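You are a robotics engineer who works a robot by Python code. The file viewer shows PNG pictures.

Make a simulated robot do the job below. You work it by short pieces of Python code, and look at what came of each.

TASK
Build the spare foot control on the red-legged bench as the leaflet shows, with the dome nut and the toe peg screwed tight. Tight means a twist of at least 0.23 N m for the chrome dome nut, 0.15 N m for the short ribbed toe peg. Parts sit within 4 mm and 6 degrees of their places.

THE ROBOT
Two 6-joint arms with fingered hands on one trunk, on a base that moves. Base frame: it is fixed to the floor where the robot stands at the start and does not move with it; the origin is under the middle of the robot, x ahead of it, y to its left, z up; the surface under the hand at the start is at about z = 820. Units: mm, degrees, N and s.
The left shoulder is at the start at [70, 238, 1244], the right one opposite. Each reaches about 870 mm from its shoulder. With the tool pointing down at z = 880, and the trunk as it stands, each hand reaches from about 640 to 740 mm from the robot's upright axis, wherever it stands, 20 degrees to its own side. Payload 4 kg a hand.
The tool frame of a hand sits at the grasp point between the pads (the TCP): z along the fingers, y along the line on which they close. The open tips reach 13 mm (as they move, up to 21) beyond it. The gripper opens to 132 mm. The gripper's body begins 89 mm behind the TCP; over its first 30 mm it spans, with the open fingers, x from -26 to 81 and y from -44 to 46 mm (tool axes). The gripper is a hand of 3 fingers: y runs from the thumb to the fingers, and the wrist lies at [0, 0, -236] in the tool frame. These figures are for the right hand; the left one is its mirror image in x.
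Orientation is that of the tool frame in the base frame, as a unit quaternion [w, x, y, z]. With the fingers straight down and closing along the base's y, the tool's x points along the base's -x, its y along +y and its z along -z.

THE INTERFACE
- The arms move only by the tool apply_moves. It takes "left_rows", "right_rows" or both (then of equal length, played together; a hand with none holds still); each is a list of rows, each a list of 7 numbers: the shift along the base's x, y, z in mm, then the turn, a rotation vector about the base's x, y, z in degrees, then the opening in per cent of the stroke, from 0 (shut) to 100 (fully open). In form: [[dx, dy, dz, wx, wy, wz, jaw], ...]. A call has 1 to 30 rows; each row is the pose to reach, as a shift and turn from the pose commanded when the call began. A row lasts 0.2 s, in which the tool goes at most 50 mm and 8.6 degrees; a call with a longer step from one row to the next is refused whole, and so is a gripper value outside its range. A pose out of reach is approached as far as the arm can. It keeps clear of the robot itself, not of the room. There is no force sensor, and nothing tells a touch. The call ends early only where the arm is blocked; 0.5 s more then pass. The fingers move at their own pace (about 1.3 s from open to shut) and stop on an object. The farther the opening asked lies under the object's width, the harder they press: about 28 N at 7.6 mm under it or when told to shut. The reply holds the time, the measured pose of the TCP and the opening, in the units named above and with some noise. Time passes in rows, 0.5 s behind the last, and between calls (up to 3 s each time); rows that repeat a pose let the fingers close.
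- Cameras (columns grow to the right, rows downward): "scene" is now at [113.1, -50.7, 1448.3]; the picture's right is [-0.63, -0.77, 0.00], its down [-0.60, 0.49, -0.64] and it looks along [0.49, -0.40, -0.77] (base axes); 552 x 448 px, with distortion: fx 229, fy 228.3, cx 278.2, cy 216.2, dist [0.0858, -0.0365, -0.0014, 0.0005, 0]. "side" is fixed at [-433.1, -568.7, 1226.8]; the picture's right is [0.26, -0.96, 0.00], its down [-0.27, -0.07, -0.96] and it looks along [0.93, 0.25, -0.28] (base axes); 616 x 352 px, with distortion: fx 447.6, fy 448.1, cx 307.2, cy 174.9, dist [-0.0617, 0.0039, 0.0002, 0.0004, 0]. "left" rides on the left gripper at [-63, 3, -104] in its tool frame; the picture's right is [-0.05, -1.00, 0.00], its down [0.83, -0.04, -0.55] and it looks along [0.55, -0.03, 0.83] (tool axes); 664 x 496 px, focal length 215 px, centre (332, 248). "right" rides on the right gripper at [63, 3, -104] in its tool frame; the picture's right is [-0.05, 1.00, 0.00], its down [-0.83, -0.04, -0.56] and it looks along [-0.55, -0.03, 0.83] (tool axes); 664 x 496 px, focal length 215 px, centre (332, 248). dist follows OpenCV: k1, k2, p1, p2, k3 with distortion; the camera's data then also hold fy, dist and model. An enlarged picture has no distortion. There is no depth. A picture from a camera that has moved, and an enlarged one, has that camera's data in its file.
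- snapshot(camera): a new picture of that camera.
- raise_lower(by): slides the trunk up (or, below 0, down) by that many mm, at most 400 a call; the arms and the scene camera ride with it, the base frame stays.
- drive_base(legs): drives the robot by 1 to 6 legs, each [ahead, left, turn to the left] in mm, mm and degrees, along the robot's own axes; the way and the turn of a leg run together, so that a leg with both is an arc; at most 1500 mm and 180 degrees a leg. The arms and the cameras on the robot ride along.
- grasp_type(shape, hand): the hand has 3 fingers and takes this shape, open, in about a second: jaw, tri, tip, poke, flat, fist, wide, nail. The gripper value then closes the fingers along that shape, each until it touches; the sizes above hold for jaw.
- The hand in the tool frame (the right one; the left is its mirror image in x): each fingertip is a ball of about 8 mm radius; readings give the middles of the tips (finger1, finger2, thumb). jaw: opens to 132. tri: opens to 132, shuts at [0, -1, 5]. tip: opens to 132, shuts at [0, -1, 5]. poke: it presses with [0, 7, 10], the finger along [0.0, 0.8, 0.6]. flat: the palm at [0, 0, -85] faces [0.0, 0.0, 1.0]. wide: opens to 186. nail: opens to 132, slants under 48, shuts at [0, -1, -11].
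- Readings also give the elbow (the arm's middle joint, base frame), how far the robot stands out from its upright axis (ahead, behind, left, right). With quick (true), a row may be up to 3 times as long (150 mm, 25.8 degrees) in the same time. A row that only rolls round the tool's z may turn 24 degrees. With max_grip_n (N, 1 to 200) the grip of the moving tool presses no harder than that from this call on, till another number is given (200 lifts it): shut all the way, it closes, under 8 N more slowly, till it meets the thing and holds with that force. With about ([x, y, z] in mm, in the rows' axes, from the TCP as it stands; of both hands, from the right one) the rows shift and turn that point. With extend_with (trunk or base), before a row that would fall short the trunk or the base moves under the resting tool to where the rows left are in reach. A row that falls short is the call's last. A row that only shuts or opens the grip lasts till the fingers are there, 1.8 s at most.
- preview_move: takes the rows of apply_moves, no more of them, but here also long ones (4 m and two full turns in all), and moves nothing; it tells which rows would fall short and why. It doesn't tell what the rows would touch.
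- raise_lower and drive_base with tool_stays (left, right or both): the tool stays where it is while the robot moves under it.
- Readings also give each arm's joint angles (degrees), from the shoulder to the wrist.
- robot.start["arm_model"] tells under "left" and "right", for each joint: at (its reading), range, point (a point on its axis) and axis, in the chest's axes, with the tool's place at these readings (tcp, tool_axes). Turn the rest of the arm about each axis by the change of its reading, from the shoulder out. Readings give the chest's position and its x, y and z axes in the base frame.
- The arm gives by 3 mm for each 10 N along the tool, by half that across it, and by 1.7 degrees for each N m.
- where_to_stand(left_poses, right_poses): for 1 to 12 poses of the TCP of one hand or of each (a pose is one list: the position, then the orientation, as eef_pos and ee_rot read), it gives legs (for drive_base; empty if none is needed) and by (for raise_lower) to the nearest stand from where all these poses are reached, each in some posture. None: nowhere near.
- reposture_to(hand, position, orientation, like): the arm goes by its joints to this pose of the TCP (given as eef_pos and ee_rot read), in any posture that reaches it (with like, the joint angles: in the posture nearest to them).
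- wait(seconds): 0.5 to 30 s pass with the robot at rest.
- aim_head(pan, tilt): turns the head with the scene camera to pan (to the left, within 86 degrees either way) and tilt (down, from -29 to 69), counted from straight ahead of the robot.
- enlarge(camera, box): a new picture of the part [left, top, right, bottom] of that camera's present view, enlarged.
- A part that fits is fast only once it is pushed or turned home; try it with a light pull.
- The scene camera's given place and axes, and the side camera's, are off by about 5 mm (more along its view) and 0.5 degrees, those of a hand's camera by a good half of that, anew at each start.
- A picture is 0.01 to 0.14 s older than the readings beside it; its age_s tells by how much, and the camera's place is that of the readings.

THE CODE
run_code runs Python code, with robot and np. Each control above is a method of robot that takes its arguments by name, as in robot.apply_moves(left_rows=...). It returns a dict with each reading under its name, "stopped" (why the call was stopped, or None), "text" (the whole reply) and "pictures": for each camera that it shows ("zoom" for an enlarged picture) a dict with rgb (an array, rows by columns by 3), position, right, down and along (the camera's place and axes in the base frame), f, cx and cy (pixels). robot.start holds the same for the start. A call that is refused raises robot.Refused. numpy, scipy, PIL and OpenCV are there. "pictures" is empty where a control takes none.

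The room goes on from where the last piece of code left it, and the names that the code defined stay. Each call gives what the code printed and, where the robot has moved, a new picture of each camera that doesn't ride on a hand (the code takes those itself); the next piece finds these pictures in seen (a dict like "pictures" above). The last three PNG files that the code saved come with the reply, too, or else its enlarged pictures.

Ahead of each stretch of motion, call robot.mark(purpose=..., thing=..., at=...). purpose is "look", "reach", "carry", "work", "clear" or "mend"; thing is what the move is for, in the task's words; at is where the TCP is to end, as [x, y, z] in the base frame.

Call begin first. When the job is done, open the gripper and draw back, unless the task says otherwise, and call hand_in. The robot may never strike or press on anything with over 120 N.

Request:
begin()

```text
The code runs in /workdir/runs/start0.
t: 0.0
left_eef_pos: [314.1, 325.8, 1151.1]
left_ee_rot: [0.0, 0.0, 1.0, 0.0]
left_grip_width: 132.0
left_shape: jaw
left_fingertips: [[-11.6, 73.3, 4.9], [12.1, 74.1, 4.6], [0.3, -74.8, 4.2]]
left_joint angles: [15.4, 130.4, 0.0, 135.6, -49.5, 74.9, -55.7]
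left_elbow: [45.2, 480.9, 1456.2]
right_eef_pos: [387.4, -512.0, 1153.0]
right_ee_rot: [0.0, 0.0, 1.0, 0.0]
right_grip_width: 132.0
right_shape: jaw
right_fingertips: [[11.7, 74.1, 5.0], [-12.2, 74.1, 5.4], [-0.5, -75.6, 2.7]]
right_joint angles: [16.4, 100.6, 0.0, 103.0, -76.0, 103.6, 103.2]
right_elbow: [82.9, -553.3, 1309.4]
trunk travel left (down, up): [-689.0, 251.0]
robot x, y, heading: [2.1, 0.6, -0.2]
stands out: [432.0, 235.0, 562.0, 618.0]
chest position: [1.4, 0.2, 1243.2]
chest axes: [[1.0, 0.0, -0.0013], [0.0, 1.0, 0.0005], [0.0013, -0.0005, 1.0]]
head pan, tilt: [-39.3, 50.3]
at 0 s; pictures: scene, side
```

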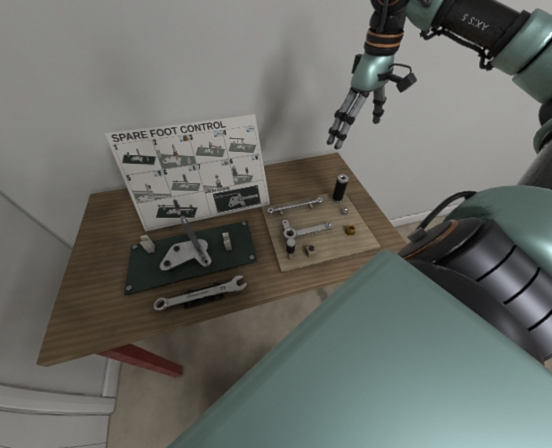

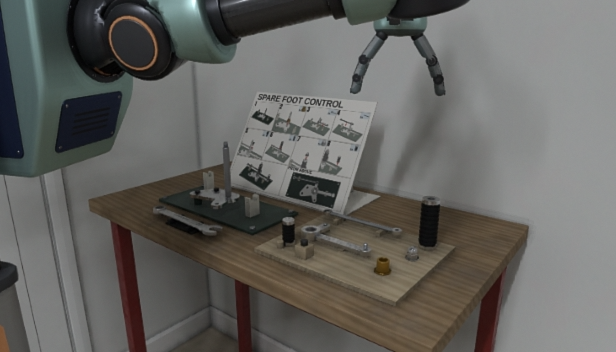

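```python
from PIL import Image
import cv2
def sv(p,name,scale=1):
    im=Image.fromarray(np.asarray(p['rgb']).astype(np.uint8))
    if scale!=1: im=im.resize((int(im.width*scale),int(im.height*scale)),Image.LANCZOS)
    im.save(name)
print(robot.start.keys())
r=robot.enlarge(camera='scene',box=[100,110,275,235])
print(r['text']); z=r['pictures']['zoom']; print({k:(v if k!='rgb' else v.shape) for k,v in z.items()})
sv(z,'a.png',2)
r=robot.enlarge(camera='side',box=[225,85,385,215])
z=r['pictures']['zoom'];print({k:(v if k!='rgb' else v.shape) for k,v in z.items()})
sv(z,'b.png',2)
print(robot.start['arm_model'])
```

```text
dict_keys(['stopped', 'text', 't', 'left_eef_pos', 'left_ee_rot', 'left_grip_width', 'left_shape', 'left_fingertips', 'left_joint angles', 'left_elbow', 'right_eef_pos', 'right_ee_rot', 'right_grip_width', 'right_shape', 'right_fingertips', 'right_joint angles', 'right_elbow', 'trunk travel left (down, up)', 'robot x, y, heading', 'stands out', 'chest position', 'chest axes', 'head pan, tilt', 'pictures', 'arm_model'])
3.27 times; it has an f, cx and cy of its own
{'position': array([ 113.1,  -50.7, 1448.3]), 'right': array([-6.337e-01, -7.736e-01,  5.000e-04]), 'down': array([-0.5959,  0.4877, -0.638 ]), 'along': array([ 0.4933, -0.4045, -0.7701]), 'f': 748.9, 'cx': 562.3, 'cy': 364.9, 'age_s': 0.024, 'rgb': (449, 552, 3)}
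{'position': array([-433.1, -568.7, 1226.8]), 'right': array([ 0.2635, -0.9647,  0.    ]), 'down': array([-0.2736, -0.0747, -0.9589]), 'along': array([ 0.925 ,  0.2527, -0.2836]), 'f': 1211.1, 'cx': 314.1, 'cy': 244.1, 'age_s': 0.064, 'rgb': (353, 616, 3)}
{'left': {'at': [15.44, 130.37, 0.0, 135.57, -49.51, 74.95, -55.71], 'range': [[-66.0, 170.0], [-23.0, 147.0], [0.0, 0.0], [2.0, 144.0], [-164.0, 164.0], [-115.0, 115.0], [-172.0, 172.0]], 'point': [[68.4, 168.4, 0.4], [68.4, 238.2, 0.4], [51.7, 311.5, 60.4], [41.6, 482.6, 208.4], [139.2, 443.6, 201.1], [310.4, 326.9, 145.7], [310.5, 326.8, 90.7]], 'axis': [[0.0, -1.0, 0.0005], [0.9635, 0.0001, 0.2676], [0.0, 0.0, 0.0], [0.2039, 0.6474, -0.7344], [-0.7983, 0.5442, 0.2581], [0.5634, 0.8262, 0.0005], [-0.0016, 0.0005, 1.0]], 'slides': [False, False, False, False, False, False, False], 'tcp': [310.8, 326.7, -90.6], 'tool_axes': [[-1.0, 0.0, -0.0016], [0.0, 1.0, -0.0005], [0.0016, -0.0005, -1.0]]}, 'right': {'at': [16.42, 100.61, 0.0, 103.05, -75.96, 103.61, 103.21], 'range': [[-66.0, 170.0], [-23.0, 147.0], [0.0, 0.0], [2.0, 144.0], [-164.0, 164.0], [-115.0, 115.0], [-172.0, 172.0]], 'point': [[68.4, -167.3, 0.6], [68.4, -237.1, 0.6], [63.3, -331.6, 17.6], [80.3, -552.1, 65.8], [180.7, -558.4, 96.8], [383.6, -510.7, 147.6], [383.7, -510.8, 92.6]], 'axis': [[0.0, -1.0, 0.0005], [-0.9588, -0.0001, -0.284], [0.0, 0.0, 0.0], [-0.2791, 0.1845, 0.9424], [0.9459, 0.222, 0.2367], [-0.2283, 0.9736, -0.0008], [0.0016, -0.0004, -1.0]], 'slides': [False, False, False, False, False, False, False], 'tcp': [384.0, -510.8, -88.8], 'tool_axes': [[-1.0, 0.0002, -0.0016], [0.0002, 1.0, -0.0004], [0.0016, -0.0004, -1.0]]}}
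at 0 s; pictures: a.png, b.png
```

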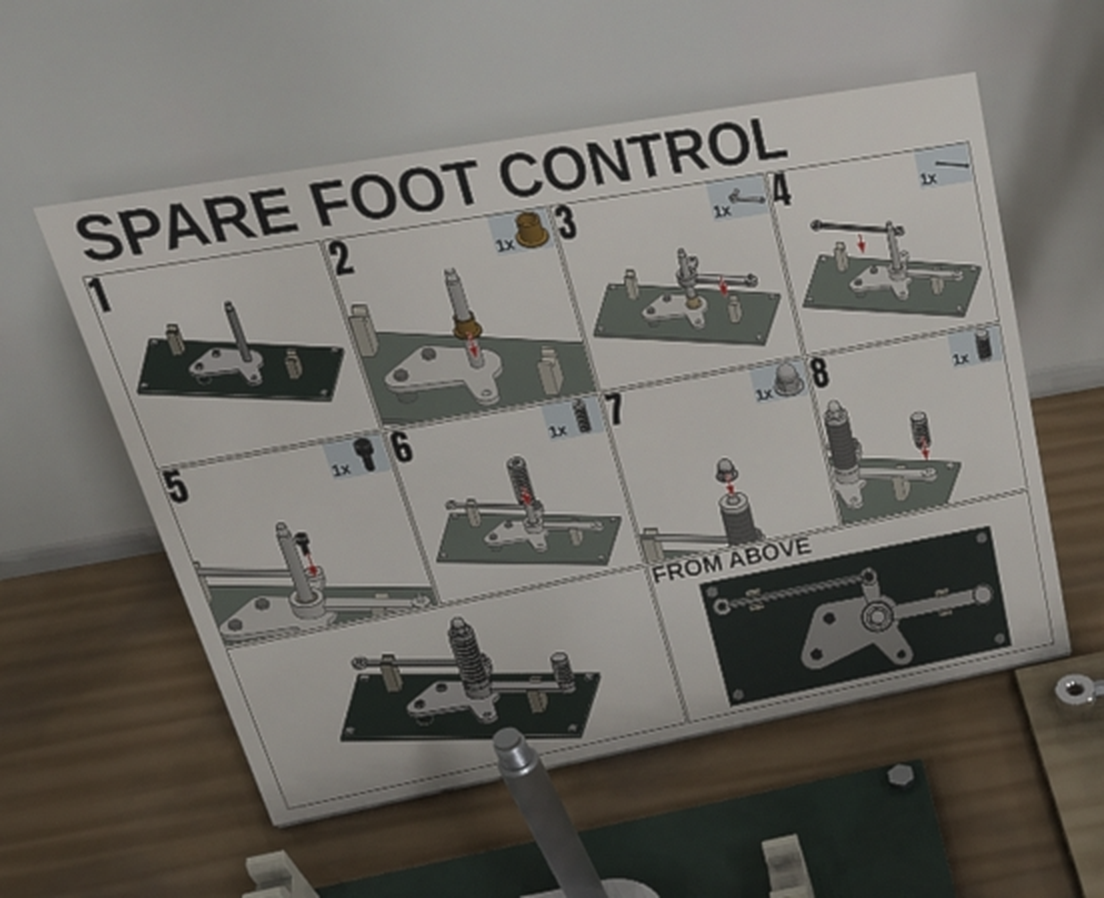

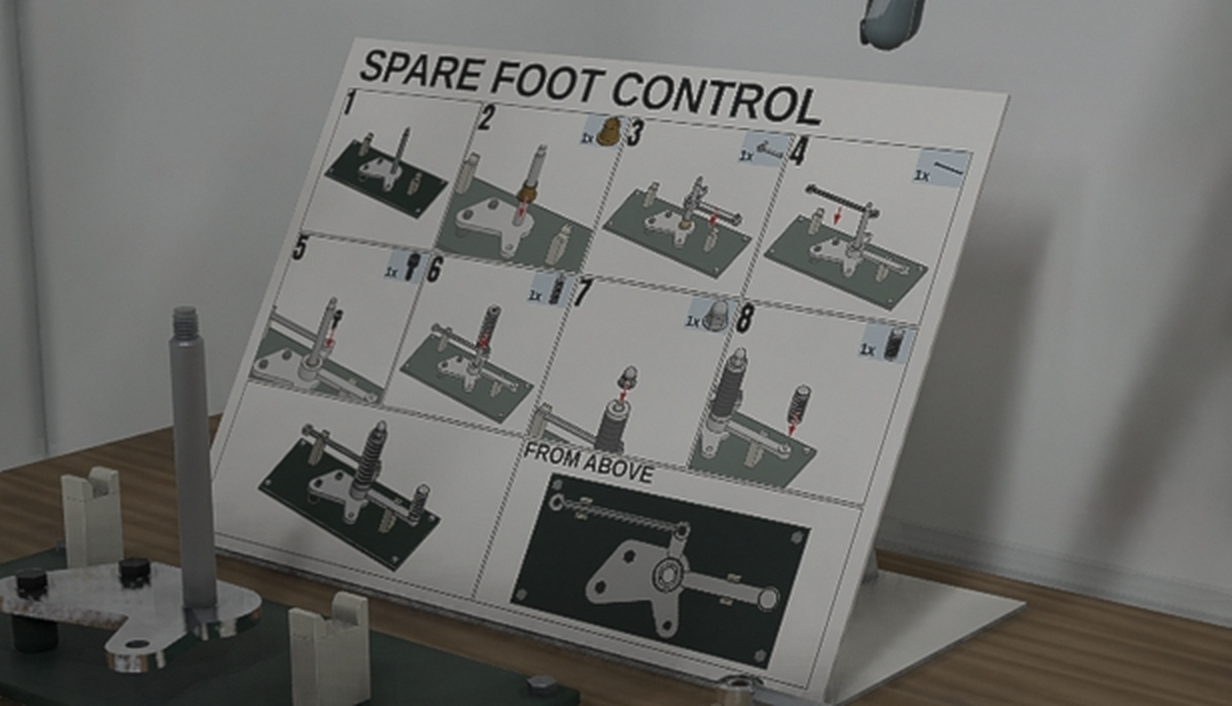

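```python
def zoom(cam,box,name=None,scale=2):
    r=robot.enlarge(camera=cam,box=list(box)); z=r['pictures']['zoom']
    if name: sv(z,name,scale)
    return z
zoom('scene',[105,120,197,195],'a.png')
zoom('scene',[175,115,267,190],'b.png')
zoom('scene',[180,160,272,235],'c.png')
```

```text
at 0 s; pictures: a.png, b.png, c.png
```

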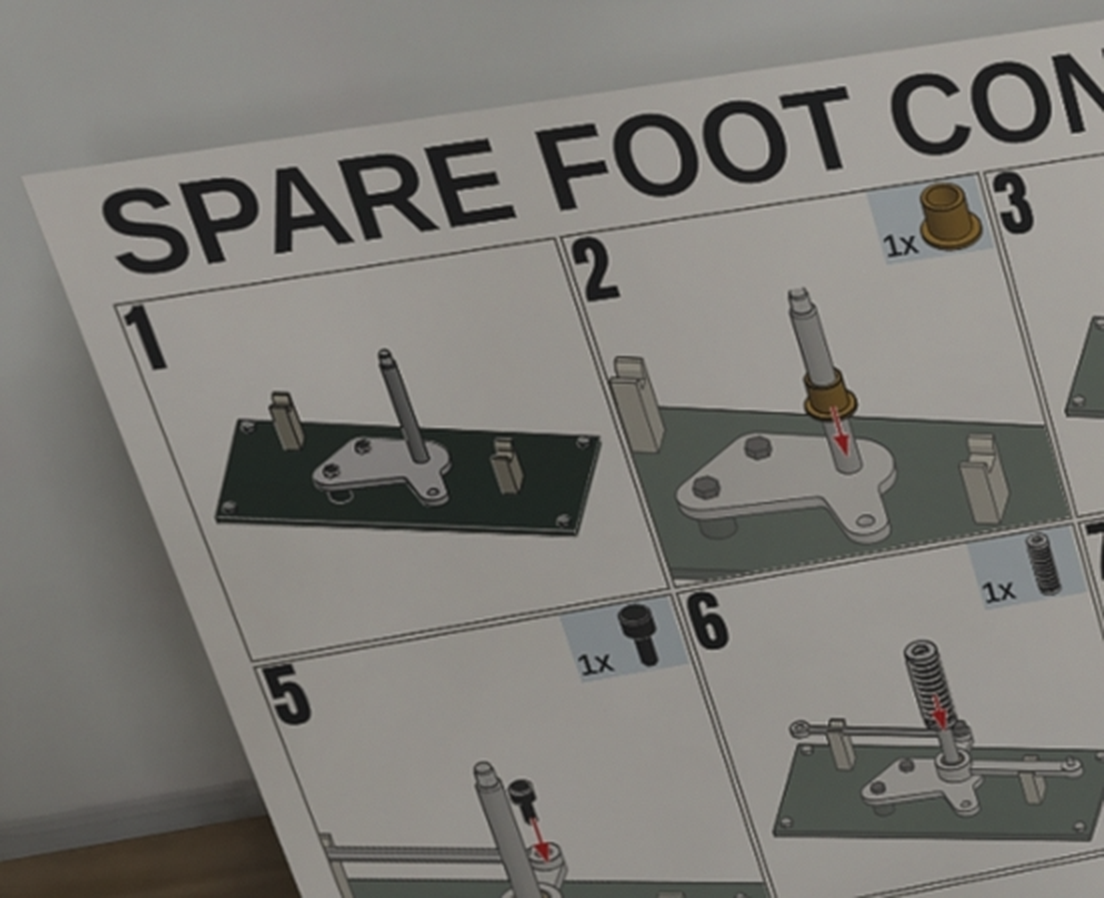

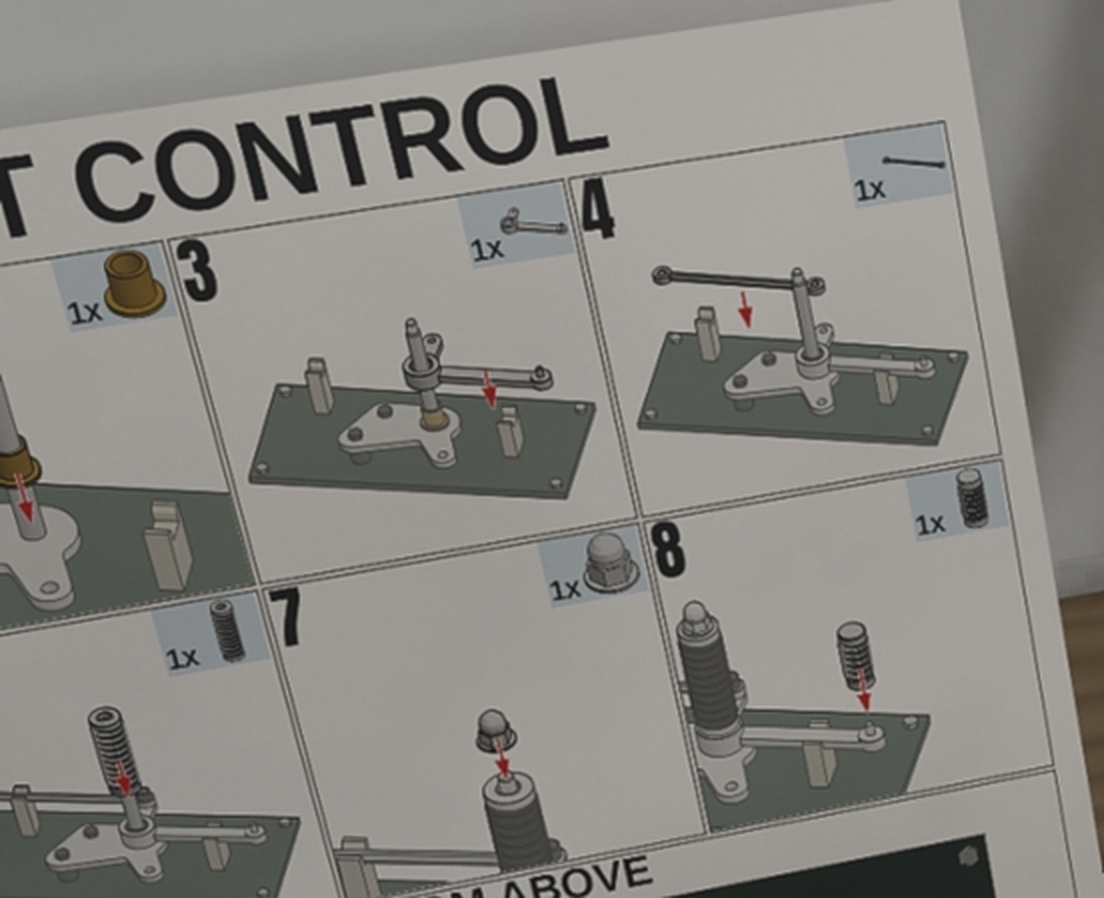

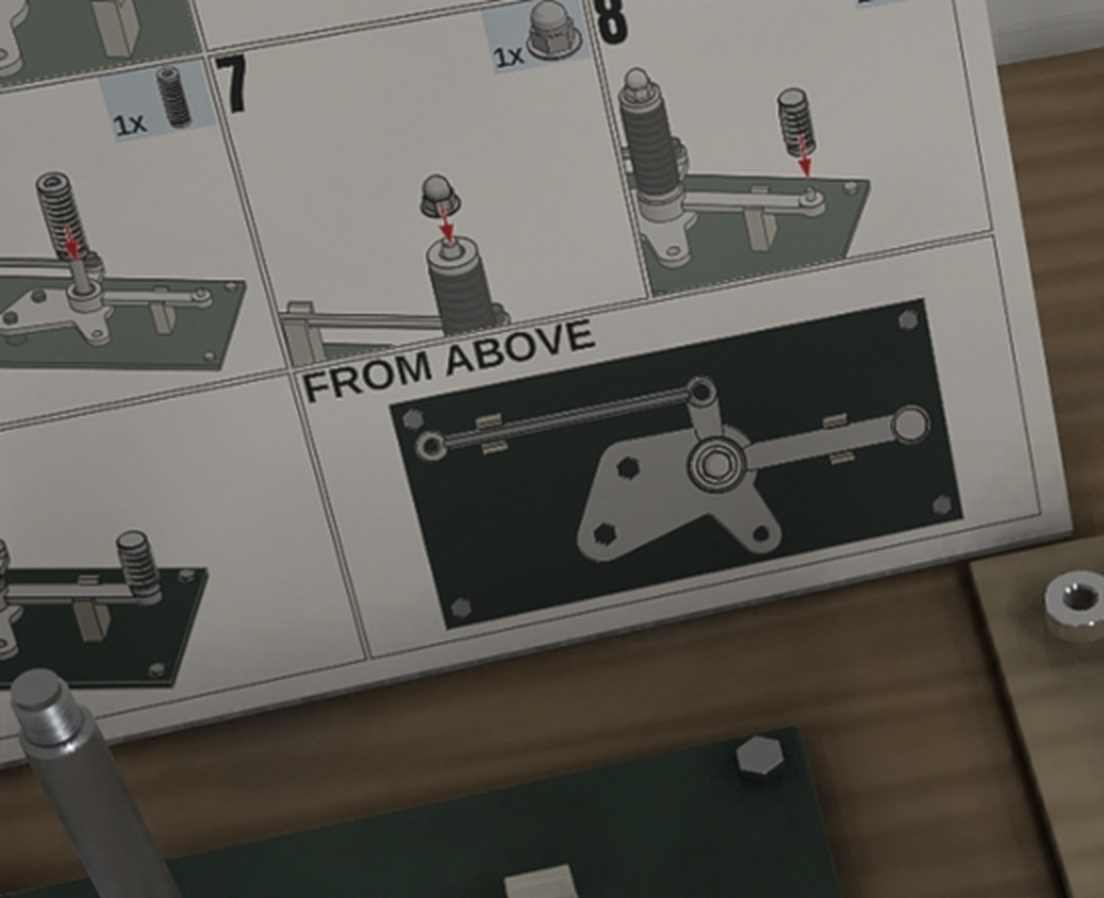

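```python
zoom('scene',[115,195,265,317],'a.png')
zoom('scene',[255,165,385,275],'b.png')
zoom('side',[250,185,460,305],'c.png')
```

```text
at 0 s; pictures: a.png, b.png, c.png
```

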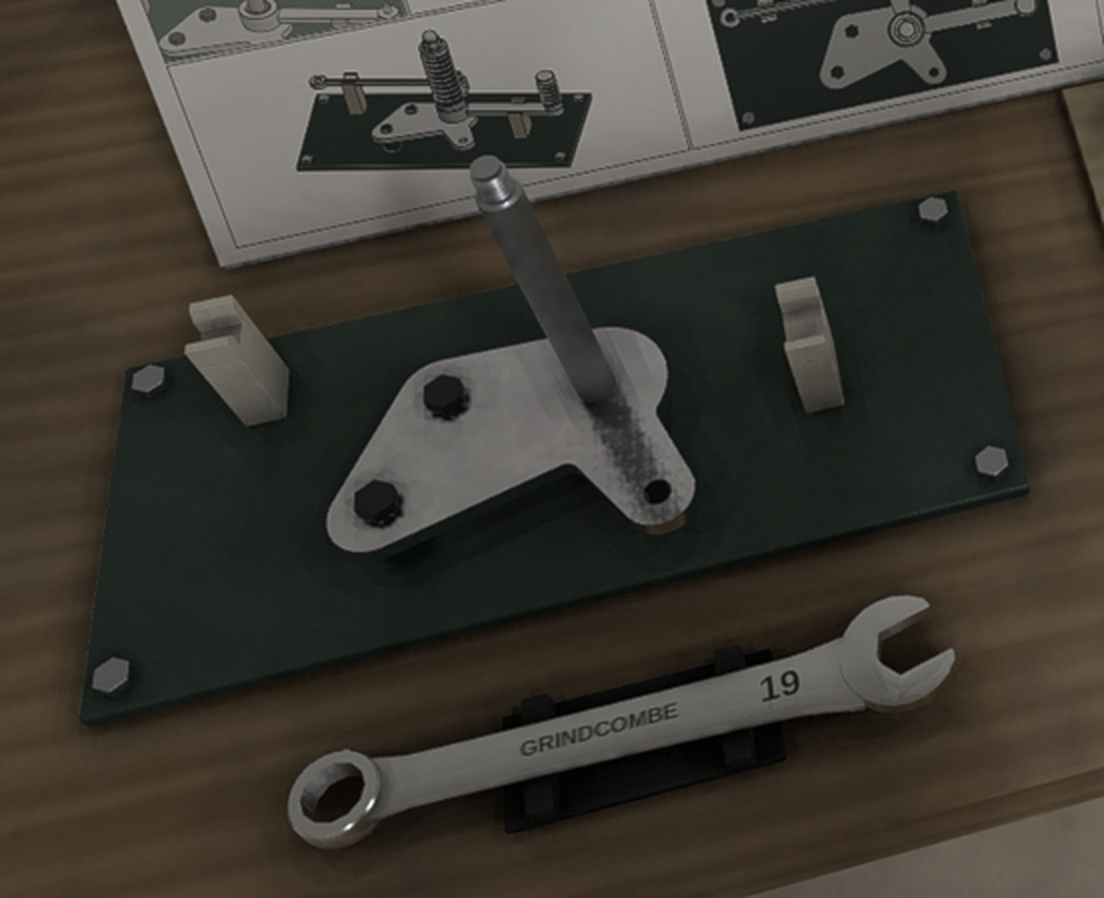

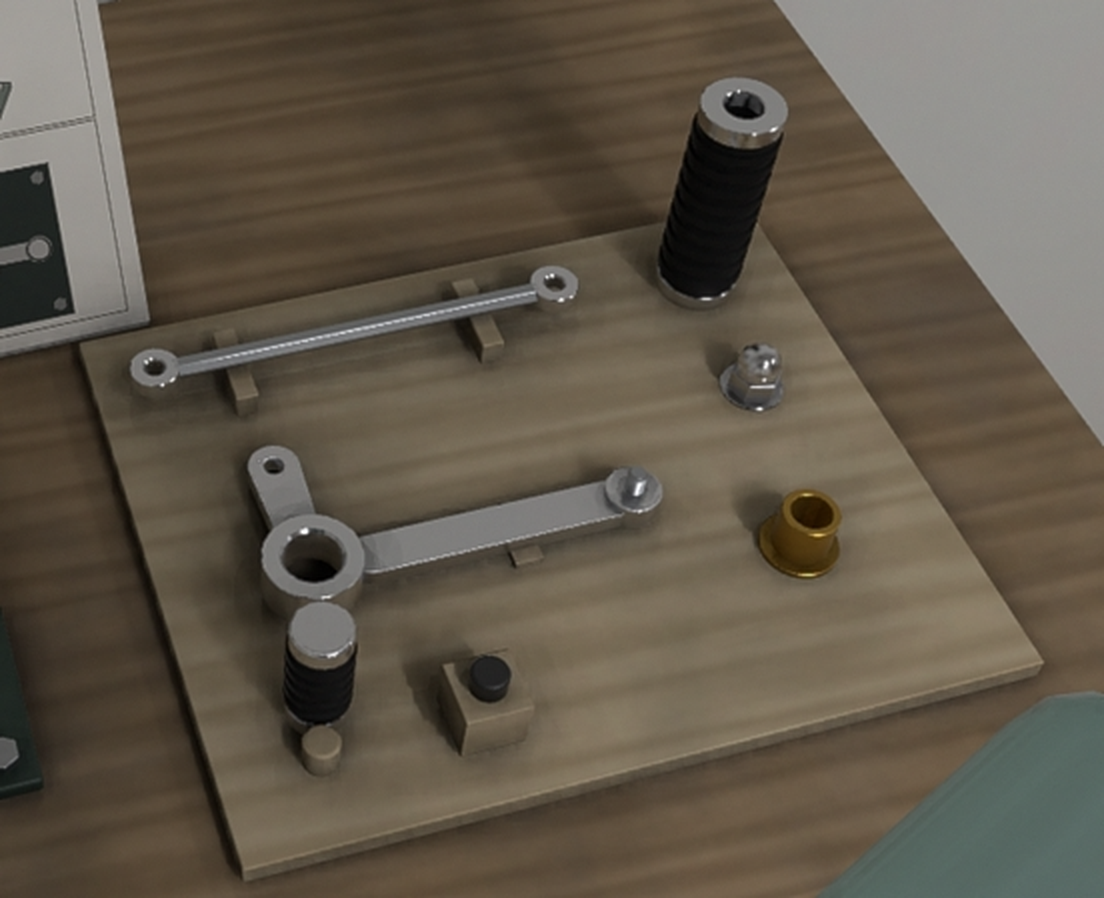

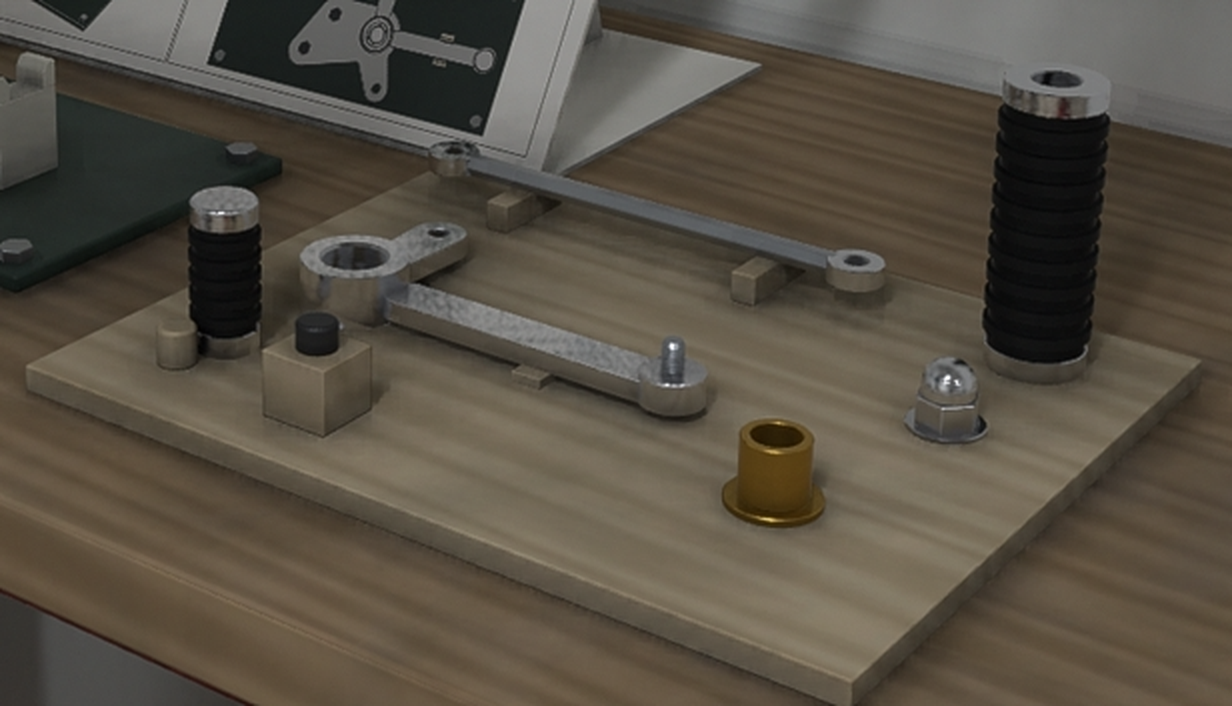

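```python
r=robot.snapshot(camera='right'); pr=r['pictures']['right']; sv(pr,'a.png',2)
print({k:(v if k!='rgb' else v.shape) for k,v in pr.items()})
r=robot.snapshot(camera='left'); pl=r['pictures']['left']; sv(pl,'b.png',1)
zoom('side',[140,125,300,245],'c.png')
print({k:(v if k!='rgb' else v.shape) for k,v in robot.start['pictures']['scene'].items()})
print(r['text'])
```

```text
{'position': array([ 323.4, -508.5, 1258.6]), 'right': array([5.200e-02, 9.986e-01, 9.000e-04]), 'down': array([ 0.831 , -0.0438,  0.5546]), 'along': array([ 0.5539, -0.028 , -0.8321]), 'f': 215.3, 'cx': 332.0, 'cy': 248.0, 'age_s': 0.017, 'rgb': (496, 664, 3)}
{'position': array([ 113.1,  -50.7, 1448.3]), 'right': array([-6.337e-01, -7.736e-01,  5.000e-04]), 'down': array([-0.5959,  0.4877, -0.638 ]), 'along': array([ 0.4933, -0.4045, -0.7701]), 'f': 229.0, 'cx': 278.2, 'cy': 216.2, 'fy': 228.3, 'dist': array([ 0.0858, -0.0365, -0.0014,  0.0005,  0.    ]), 'model': 'radial', 'age_s': 0.024, 'rgb': (448, 552, 3)}
taken
at 0 s; pictures: a.png, b.png, c.png
```

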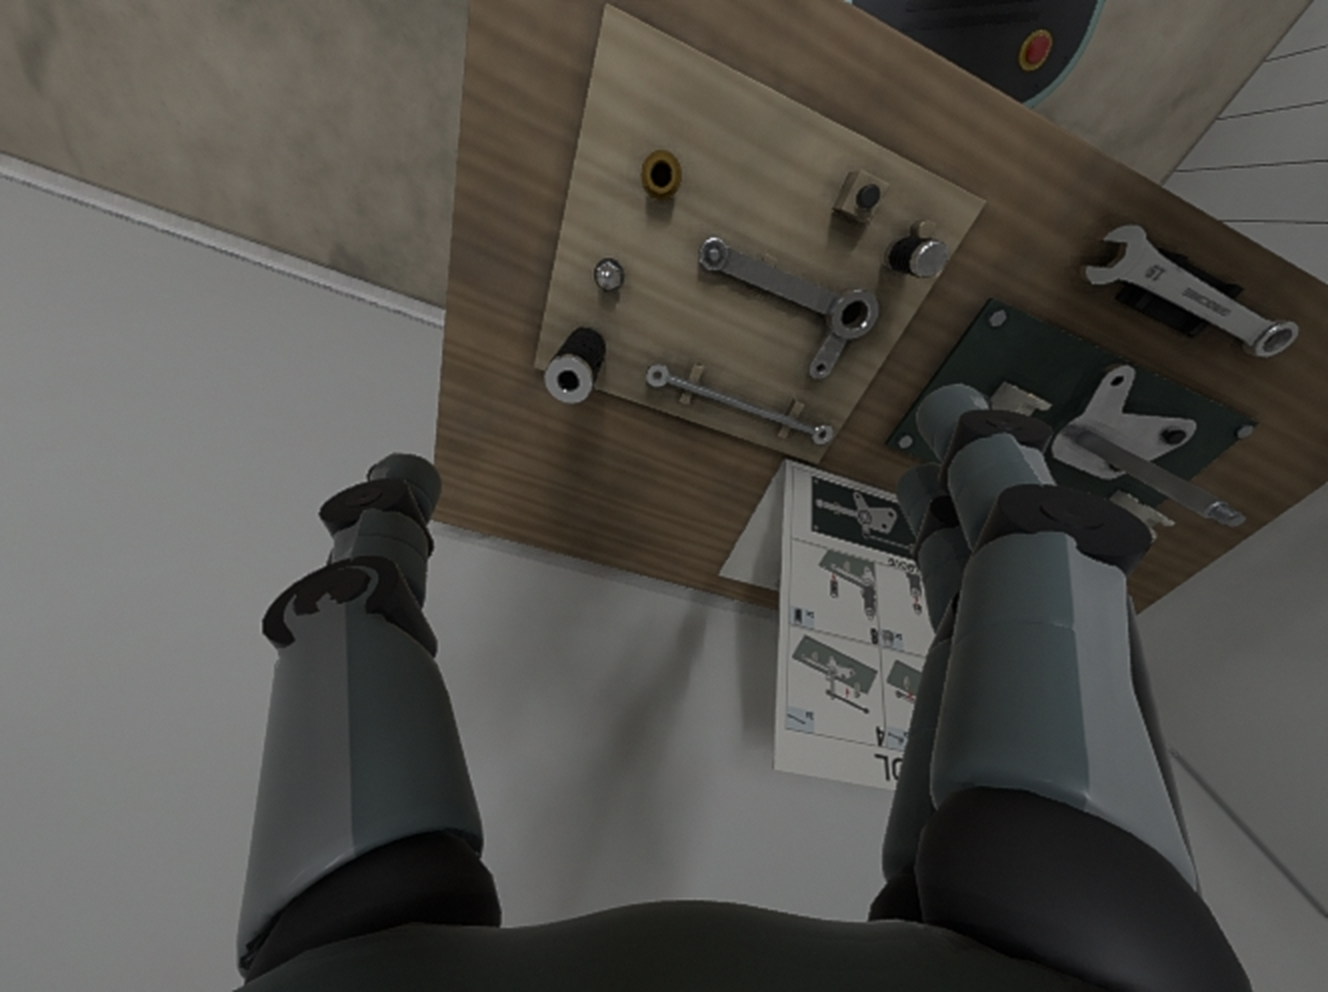

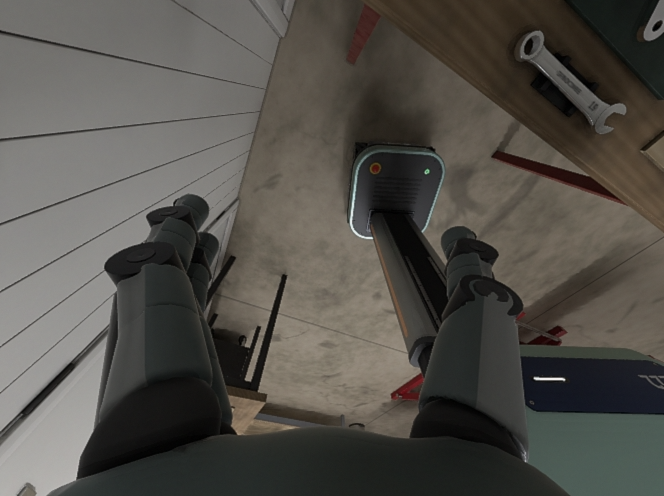

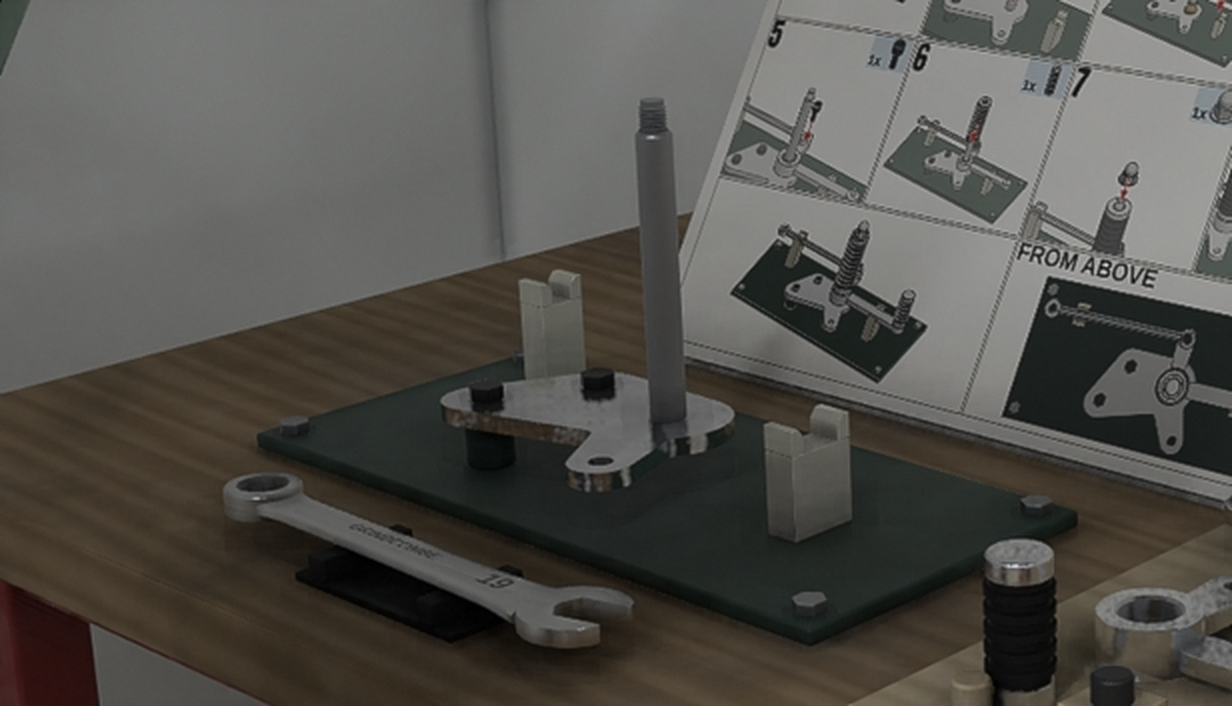

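```python
from scipy.spatial.transform import Rotation as Rot
from scipy.optimize import least_squares
np.set_printoptions(precision=2,suppress=True,linewidth=160)
Z={}
last=dict(robot.start)
def grab(key,cam,box,name=None,scale=2):
    r=robot.enlarge(camera=cam,box=[int(b) for b in box]); z=dict(r['pictures']['zoom']); z['cam']=cam; z['scale']=scale
    z['state']={k:np.array(last[k]) for k in ['left_eef_pos','left_ee_rot','right_eef_pos','right_ee_rot']}
    Z[key]=z
    if name: sv(z,name,scale)
    return z
def Rm(z): 
    R=np.array([z['right'],z['down'],z['along']]).T
    U,_,Vt=np.linalg.svd(R); return U@Vt
def ray(z,uv):
    s=z.get('scale',1); u=(uv[0]+0.5)/s-0.5; v=(uv[1]+0.5)/s-0.5
    d=Rm(z)@np.array([(u-z['cx'])/z['f'],(v-z['cy'])/z['f'],1.]); return np.array(z['position'],float),d/np.linalg.norm(d)
def proj(z,P):
    s=z.get('scale',1); q=(np.asarray(P,float)-z['position'])@Rm(z)
    return np.stack([(z['f']*q[...,0]/q[...,2]+z['cx']+0.5)*s-0.5,(z['f']*q[...,1]/q[...,2]+z['cy']+0.5)*s-0.5],-1)
def onz(z,uv,h):
    o,d=ray(z,uv); return o+d*(h-o[2])/d[2]
def tri(obs):
    A=np.zeros((3,3));b=np.zeros(3);rs=[]
    for k,uv in obs:
        o,d=ray(Z[k] if isinstance(k,str) else k,uv);M=np.eye(3)-np.outer(d,d);A+=M;b+=M@o;rs.append((o,M))
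    P=np.linalg.solve(A,b); return P,np.array([np.linalg.norm(M@(P-o)) for o,M in rs])
grab('sc_tray','scene',[255,165,385,275]); grab('sd_tray','side',[250,185,460,305])
grab('sc_jig','scene',[115,195,265,317]); grab('sd_jig','side',[140,125,300,245])
grab('r0_tray','right',[255,0,505,240],'a.png')
grab('r0_jig','right',[430,100,664,290],'b.png')
grab('l0_jig','left',[490,0,664,170],'c.png')
for k,z in Z.items(): print(k,z['f'],z['cx'],z['cy'],z['rgb'].shape,z['position'],z['along'])
```

```text
sc_tray 938.0 108.3 208.9 (449, 552, 3) [ 113.1  -50.7 1448.3] [ 0.49 -0.4  -0.77]
sd_tray 1299.1 167.0 -29.2 (353, 616, 3) [-433.1 -568.7 1226.8] [ 0.93  0.25 -0.28]
sc_jig 850.6 593.7 78.7 (449, 552, 3) [ 113.1  -50.7 1448.3] [ 0.49 -0.4  -0.77]
sd_jig 1304.9 564.7 146.6 (353, 616, 3) [-433.1 -568.7 1226.8] [ 0.93  0.25 -0.28]
r0_tray 445.0 232.8 512.5 (496, 664, 3) [ 323.4 -508.5 1258.6] [ 0.55 -0.03 -0.83]
r0_jig 562.1 -202.7 386.4 (496, 664, 3) [ 323.4 -508.5 1258.6] [ 0.55 -0.03 -0.83]
l0_jig 628.3 -304.7 723.6 (496, 664, 3) [ 375.4  330.2 1255.2] [-0.55 -0.03 -0.83]
at 0 s; pictures: a.png, b.png, c.png
```

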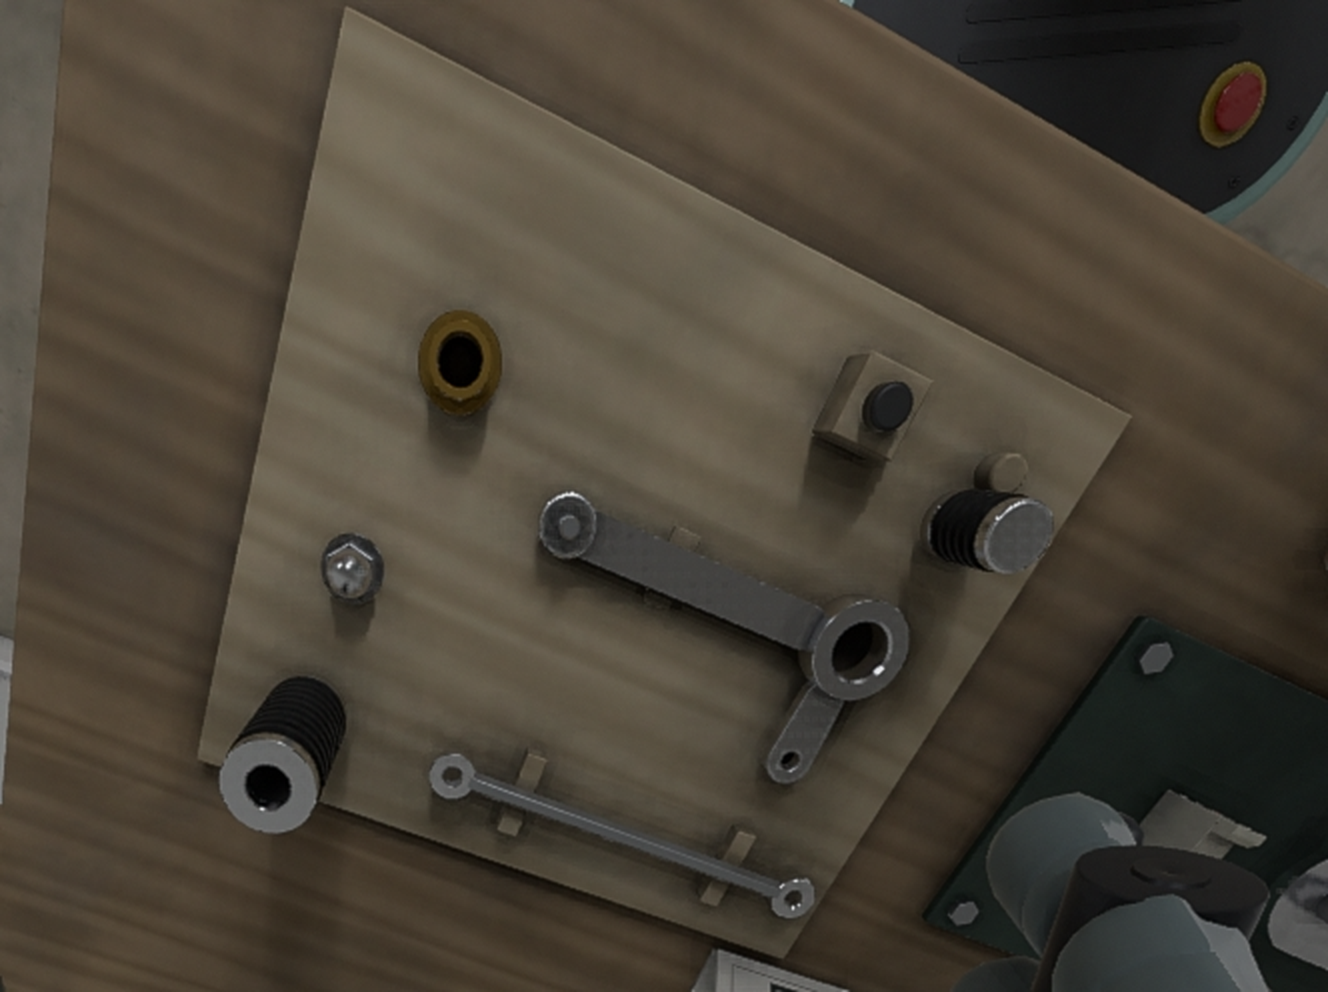

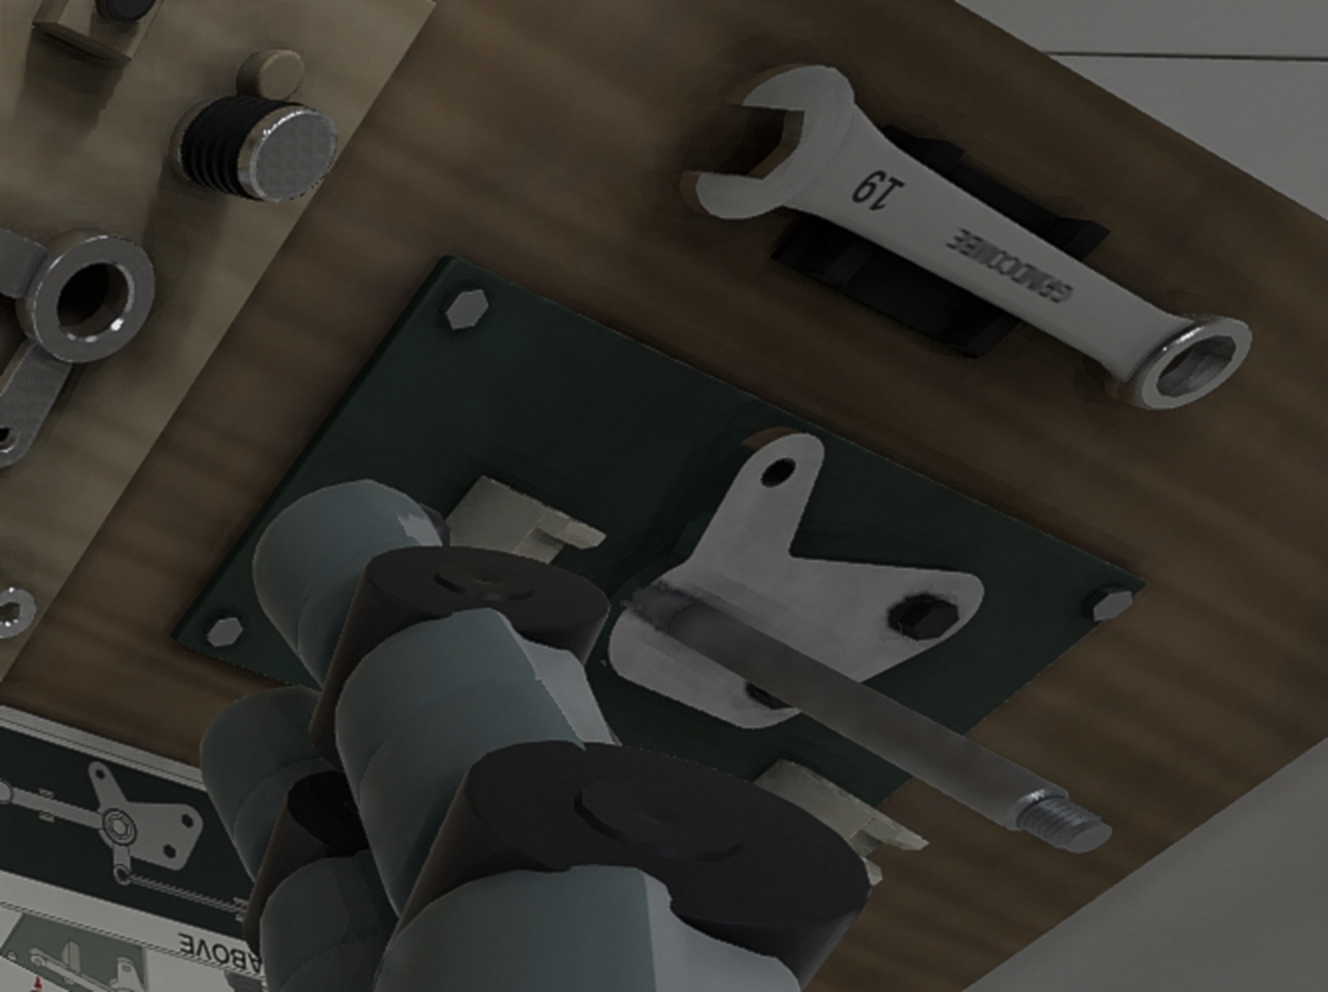

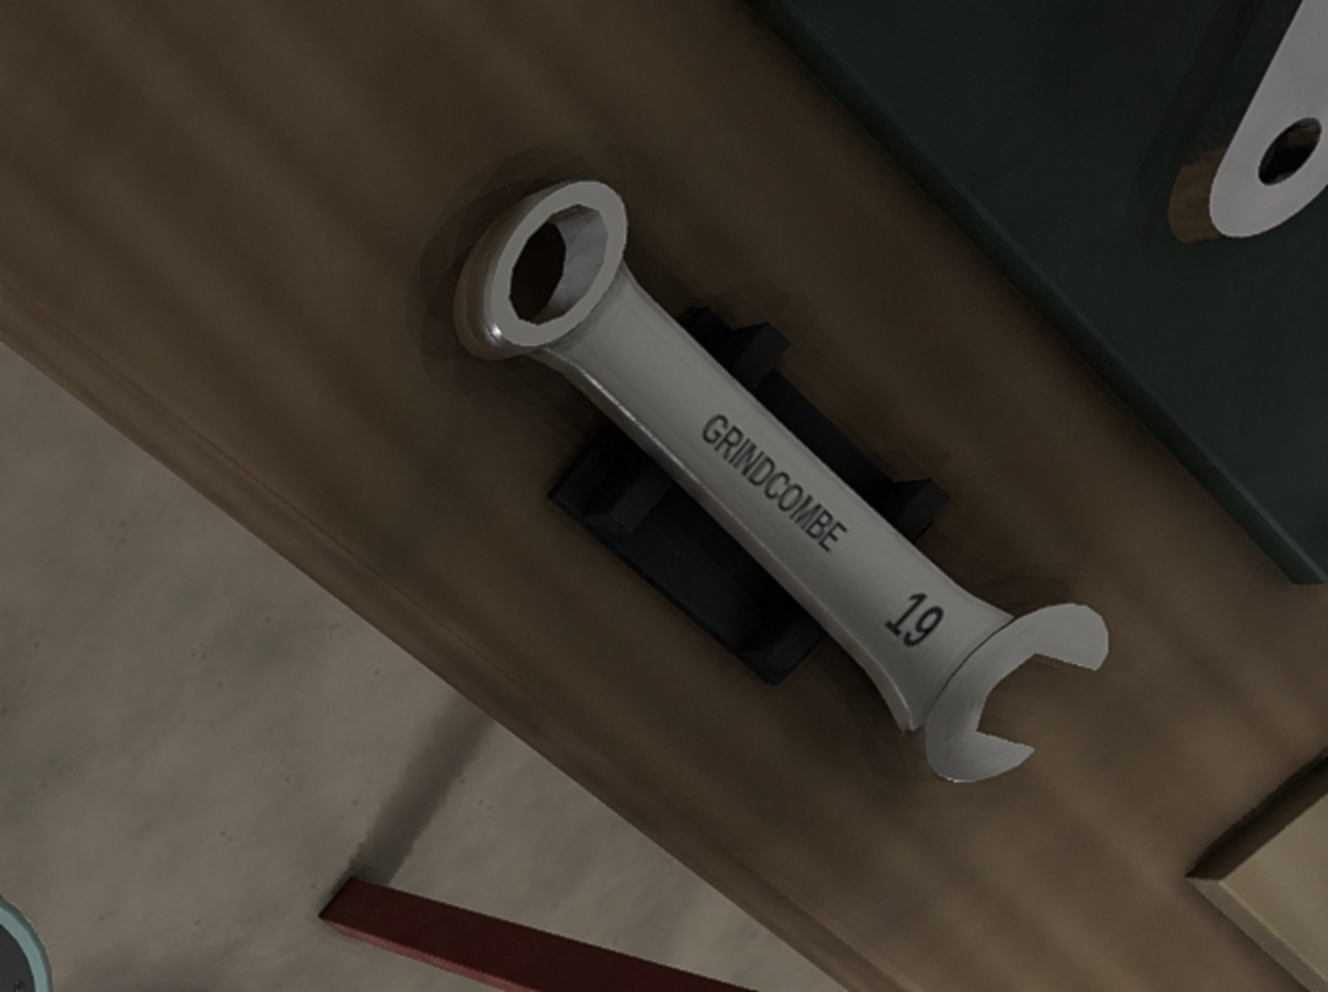

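```python
OBS={
'bush_top':[('sc_tray',(812,512)),('sd_tray',(776,435)),('r0_tray',(460,360))],
'peg_top':[('sc_tray',(744,104)),('sd_tray',(1056,78)),('r0_tray',(268,787))],
'rod_R':[('sc_tray',(554,284)),('sd_tray',(856,261)),('r0_tray',(451,776))],
'rod_L':[('sc_tray',(155,367)),('sd_tray',(455,150)),('r0_tray',(793,898))],
'hub_top':[('sc_tray',(314,554)),('sd_tray',(355,256)),('r0_tray',(860,650))],
'arm_hole':[('sc_tray',(273,466)),('sd_tray',(439,232)),('r0_tray',(789,759))],
'toe_top':[('sc_tray',(323,628)),('sd_tray',(224,200)),('r0_tray',(1018,535))],
'pin_top':[('sc_tray',(490,671)),('sd_tray',(317,320)),('r0_tray',(891,405))],
'tray_NL':[('sc_tray',(243,874)),('sd_tray',(27,368)),('r0_tray',(1131,415)),('l0_jig',(1190,877))],
'tray_NR':[('sc_tray',(1043,661)),('sd_tray',(853,683)),('r0_tray',(346,8))],
'spin_top':[('sc_jig',(486,168)),('sd_jig',(651,100)),('r0_jig',(1090,836))],
'plate_hole':[('sc_jig',(657,490)),('sd_jig',(601,461)),('r0_jig',(778,472)),('l0_jig',(1290,151))],
'bolt_NR':[('sc_jig',(992,460)),('sd_jig',(809,599)),('r0_jig',(467,309))],
'bolt_FR':[('sc_jig',(933,208)),('sd_jig',(1036,501)),('r0_jig',(226,631))],
'bolt_NL':[('sc_jig',(111,675)),('sd_jig',(294,422)),('r0_jig',(1112,604))],
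'ring':[('sc_jig',(333,793)),('sd_jig',(262,483)),('r0_jig',(1197,364)),('l0_jig',(558,264))],
'stud_top':[('sc_tray',(638,476)),('sd_tray',(673,340)),('r0_tray',(569,526))],
'nut_top':[('sc_tray',(763,350)),('sd_tray',(950,358)),('r0_tray',(345,573))],
}
for k,o in OBS.items():
    P,e=tri(o); print(k,P,e)
```

```text
bush_top [ 303.37 -509.76  856.04] [3.92 2.59 1.95]
peg_top [ 428.99 -587.06  937.59] [4.28 3.49 1.02]
rod_R [ 456.72 -522.84  851.65] [4.29 2.97 1.61]
rod_L [ 527.48 -357.07  852.59] [5.21 3.67 2.93]
hub_top [ 412.09 -345.88  852.97] [5.3  3.47 3.21]
arm_hole [ 460.24 -366.09  844.68] [5.07 3.14 2.99]
toe_top [ 367.96 -310.14  888.29] [5.08 3.43 3.41]
pin_top [ 326.23 -355.49  866.3 ] [4.85 2.84 3.27]
tray_NL [ 335.58 -245.47  827.46] [6.39 2.01 4.9  5.18]
tray_NR [ 208.59 -541.63  832.15] [3.88 2.38 2.37]
spin_top [ 539.79  -96.35 1001.59] [5.15 5.13 3.75]
plate_hole [483.47 -92.15 860.21] [6.86 3.68 4.86 2.1 ]
bolt_NR [ 426.22 -206.81  836.05] [5.62 4.07 3.9 ]
bolt_FR [ 549.29 -259.62  836.2 ] [5.98 4.49 3.66]
bolt_NL [556.71  98.35 836.96] [7.2  5.55 4.99]
ring [458.4   51.31 845.38] [6.77 3.61 6.09 2.  ]
stud_top [ 358.27 -469.63  857.69] [3.64 2.05 2.11]
nut_top [ 370.36 -559.56  857.41] [4.3  2.82 2.18]
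at 0 s; pictures: none, as the robot has not moved
```

```python
def qR(q): q=np.array(q,float); return Rot.from_quat([q[1],q[2],q[3],q[0]]).as_matrix()
def tips(rd,hand='right'):
    return np.array(rd[hand+'_eef_pos'])+np.array(rd[hand+'_fingertips'])@qR(rd[hand+'_ee_rot']).T
def draw(z,name,pts=None,lines=None,scale=None,gain=1.0):
    s=z['scale']
    im=cv2.resize(np.clip(np.asarray(z['rgb']).astype(np.float32)*gain,0,255).astype(np.uint8),None,fx=s,fy=s,interpolation=cv2.INTER_LANCZOS4)
    for L in (lines or []):
        col=(0,255,0)
        if isinstance(L,tuple): L,col=L
        uv=proj(z,L); cv2.polylines(im,[np.round(uv*16).astype(np.int32)],False,col,1,cv2.LINE_AA,4)
    for P in (pts if pts is not None else []):
        uv=proj(z,P); cv2.drawMarker(im,(int(round(uv[0])),int(round(uv[1]))),(255,0,0),cv2.MARKER_CROSS,12,1)
    Image.fromarray(im).save(name)
z=grab('sd_hand0','side',[335,5,465,105]); draw(z,'a.png',tips(last),gain=1.4)
z=grab('sc_hand0','scene',[315,55,425,155]); draw(z,'b.png',tips(last),gain=1.4)
print(tips(last),proj(Z['sd_hand0'],tips(last)),proj(Z['sc_hand0'],tips(last)))
print(robot.start['text'])
```

```text
[[ 375.7 -437.9 1148. ]
 [ 399.6 -437.9 1147.6]
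 [ 387.9 -587.6 1150.3]] [[302.1  591.77]
 [316.61 584.85]
 [898.95 593.27]] [[274.25 817.6 ]
 [200.92 775.85]
 [608.26 589.28]]
t: 0.0
left_eef_pos: [314.1, 325.8, 1151.1]
left_ee_rot: [0.0, 0.0, 1.0, 0.0]
left_grip_width: 132.0
left_shape: jaw
left_fingertips: [[-11.6, 73.3, 4.9], [12.1, 74.1, 4.6], [0.3, -74.8, 4.2]]
left_joint angles: [15.4, 130.4, 0.0, 135.6, -49.5, 74.9, -55.7]
left_elbow: [45.2, 480.9, 1456.2]
right_eef_pos: [387.4, -512.0, 1153.0]
right_ee_rot: [0.0, 0.0, 1.0, 0.0]
right_grip_width: 132.0
right_shape: jaw
right_fingertips: [[11.7, 74.1, 5.0], [-12.2, 74.1, 5.4], [-0.5, -75.6, 2.7]]
right_joint angles: [16.4, 100.6, 0.0, 103.0, -76.0, 103.6, 103.2]
right_elbow: [82.9, -553.3, 1309.4]
trunk travel left (down, up): [-689.0, 251.0]
robot x, y, heading: [2.1, 0.6, -0.2]
stands out: [432.0, 235.0, 562.0, 618.0]
chest position: [1.4, 0.2, 1243.2]
chest axes: [[1.0, 0.0, -0.0013], [0.0, 1.0, 0.0005], [0.0013, -0.0005, 1.0]]
head pan, tilt: [-39.3, 50.3]
at 0 s; pictures: a.png, b.png
```

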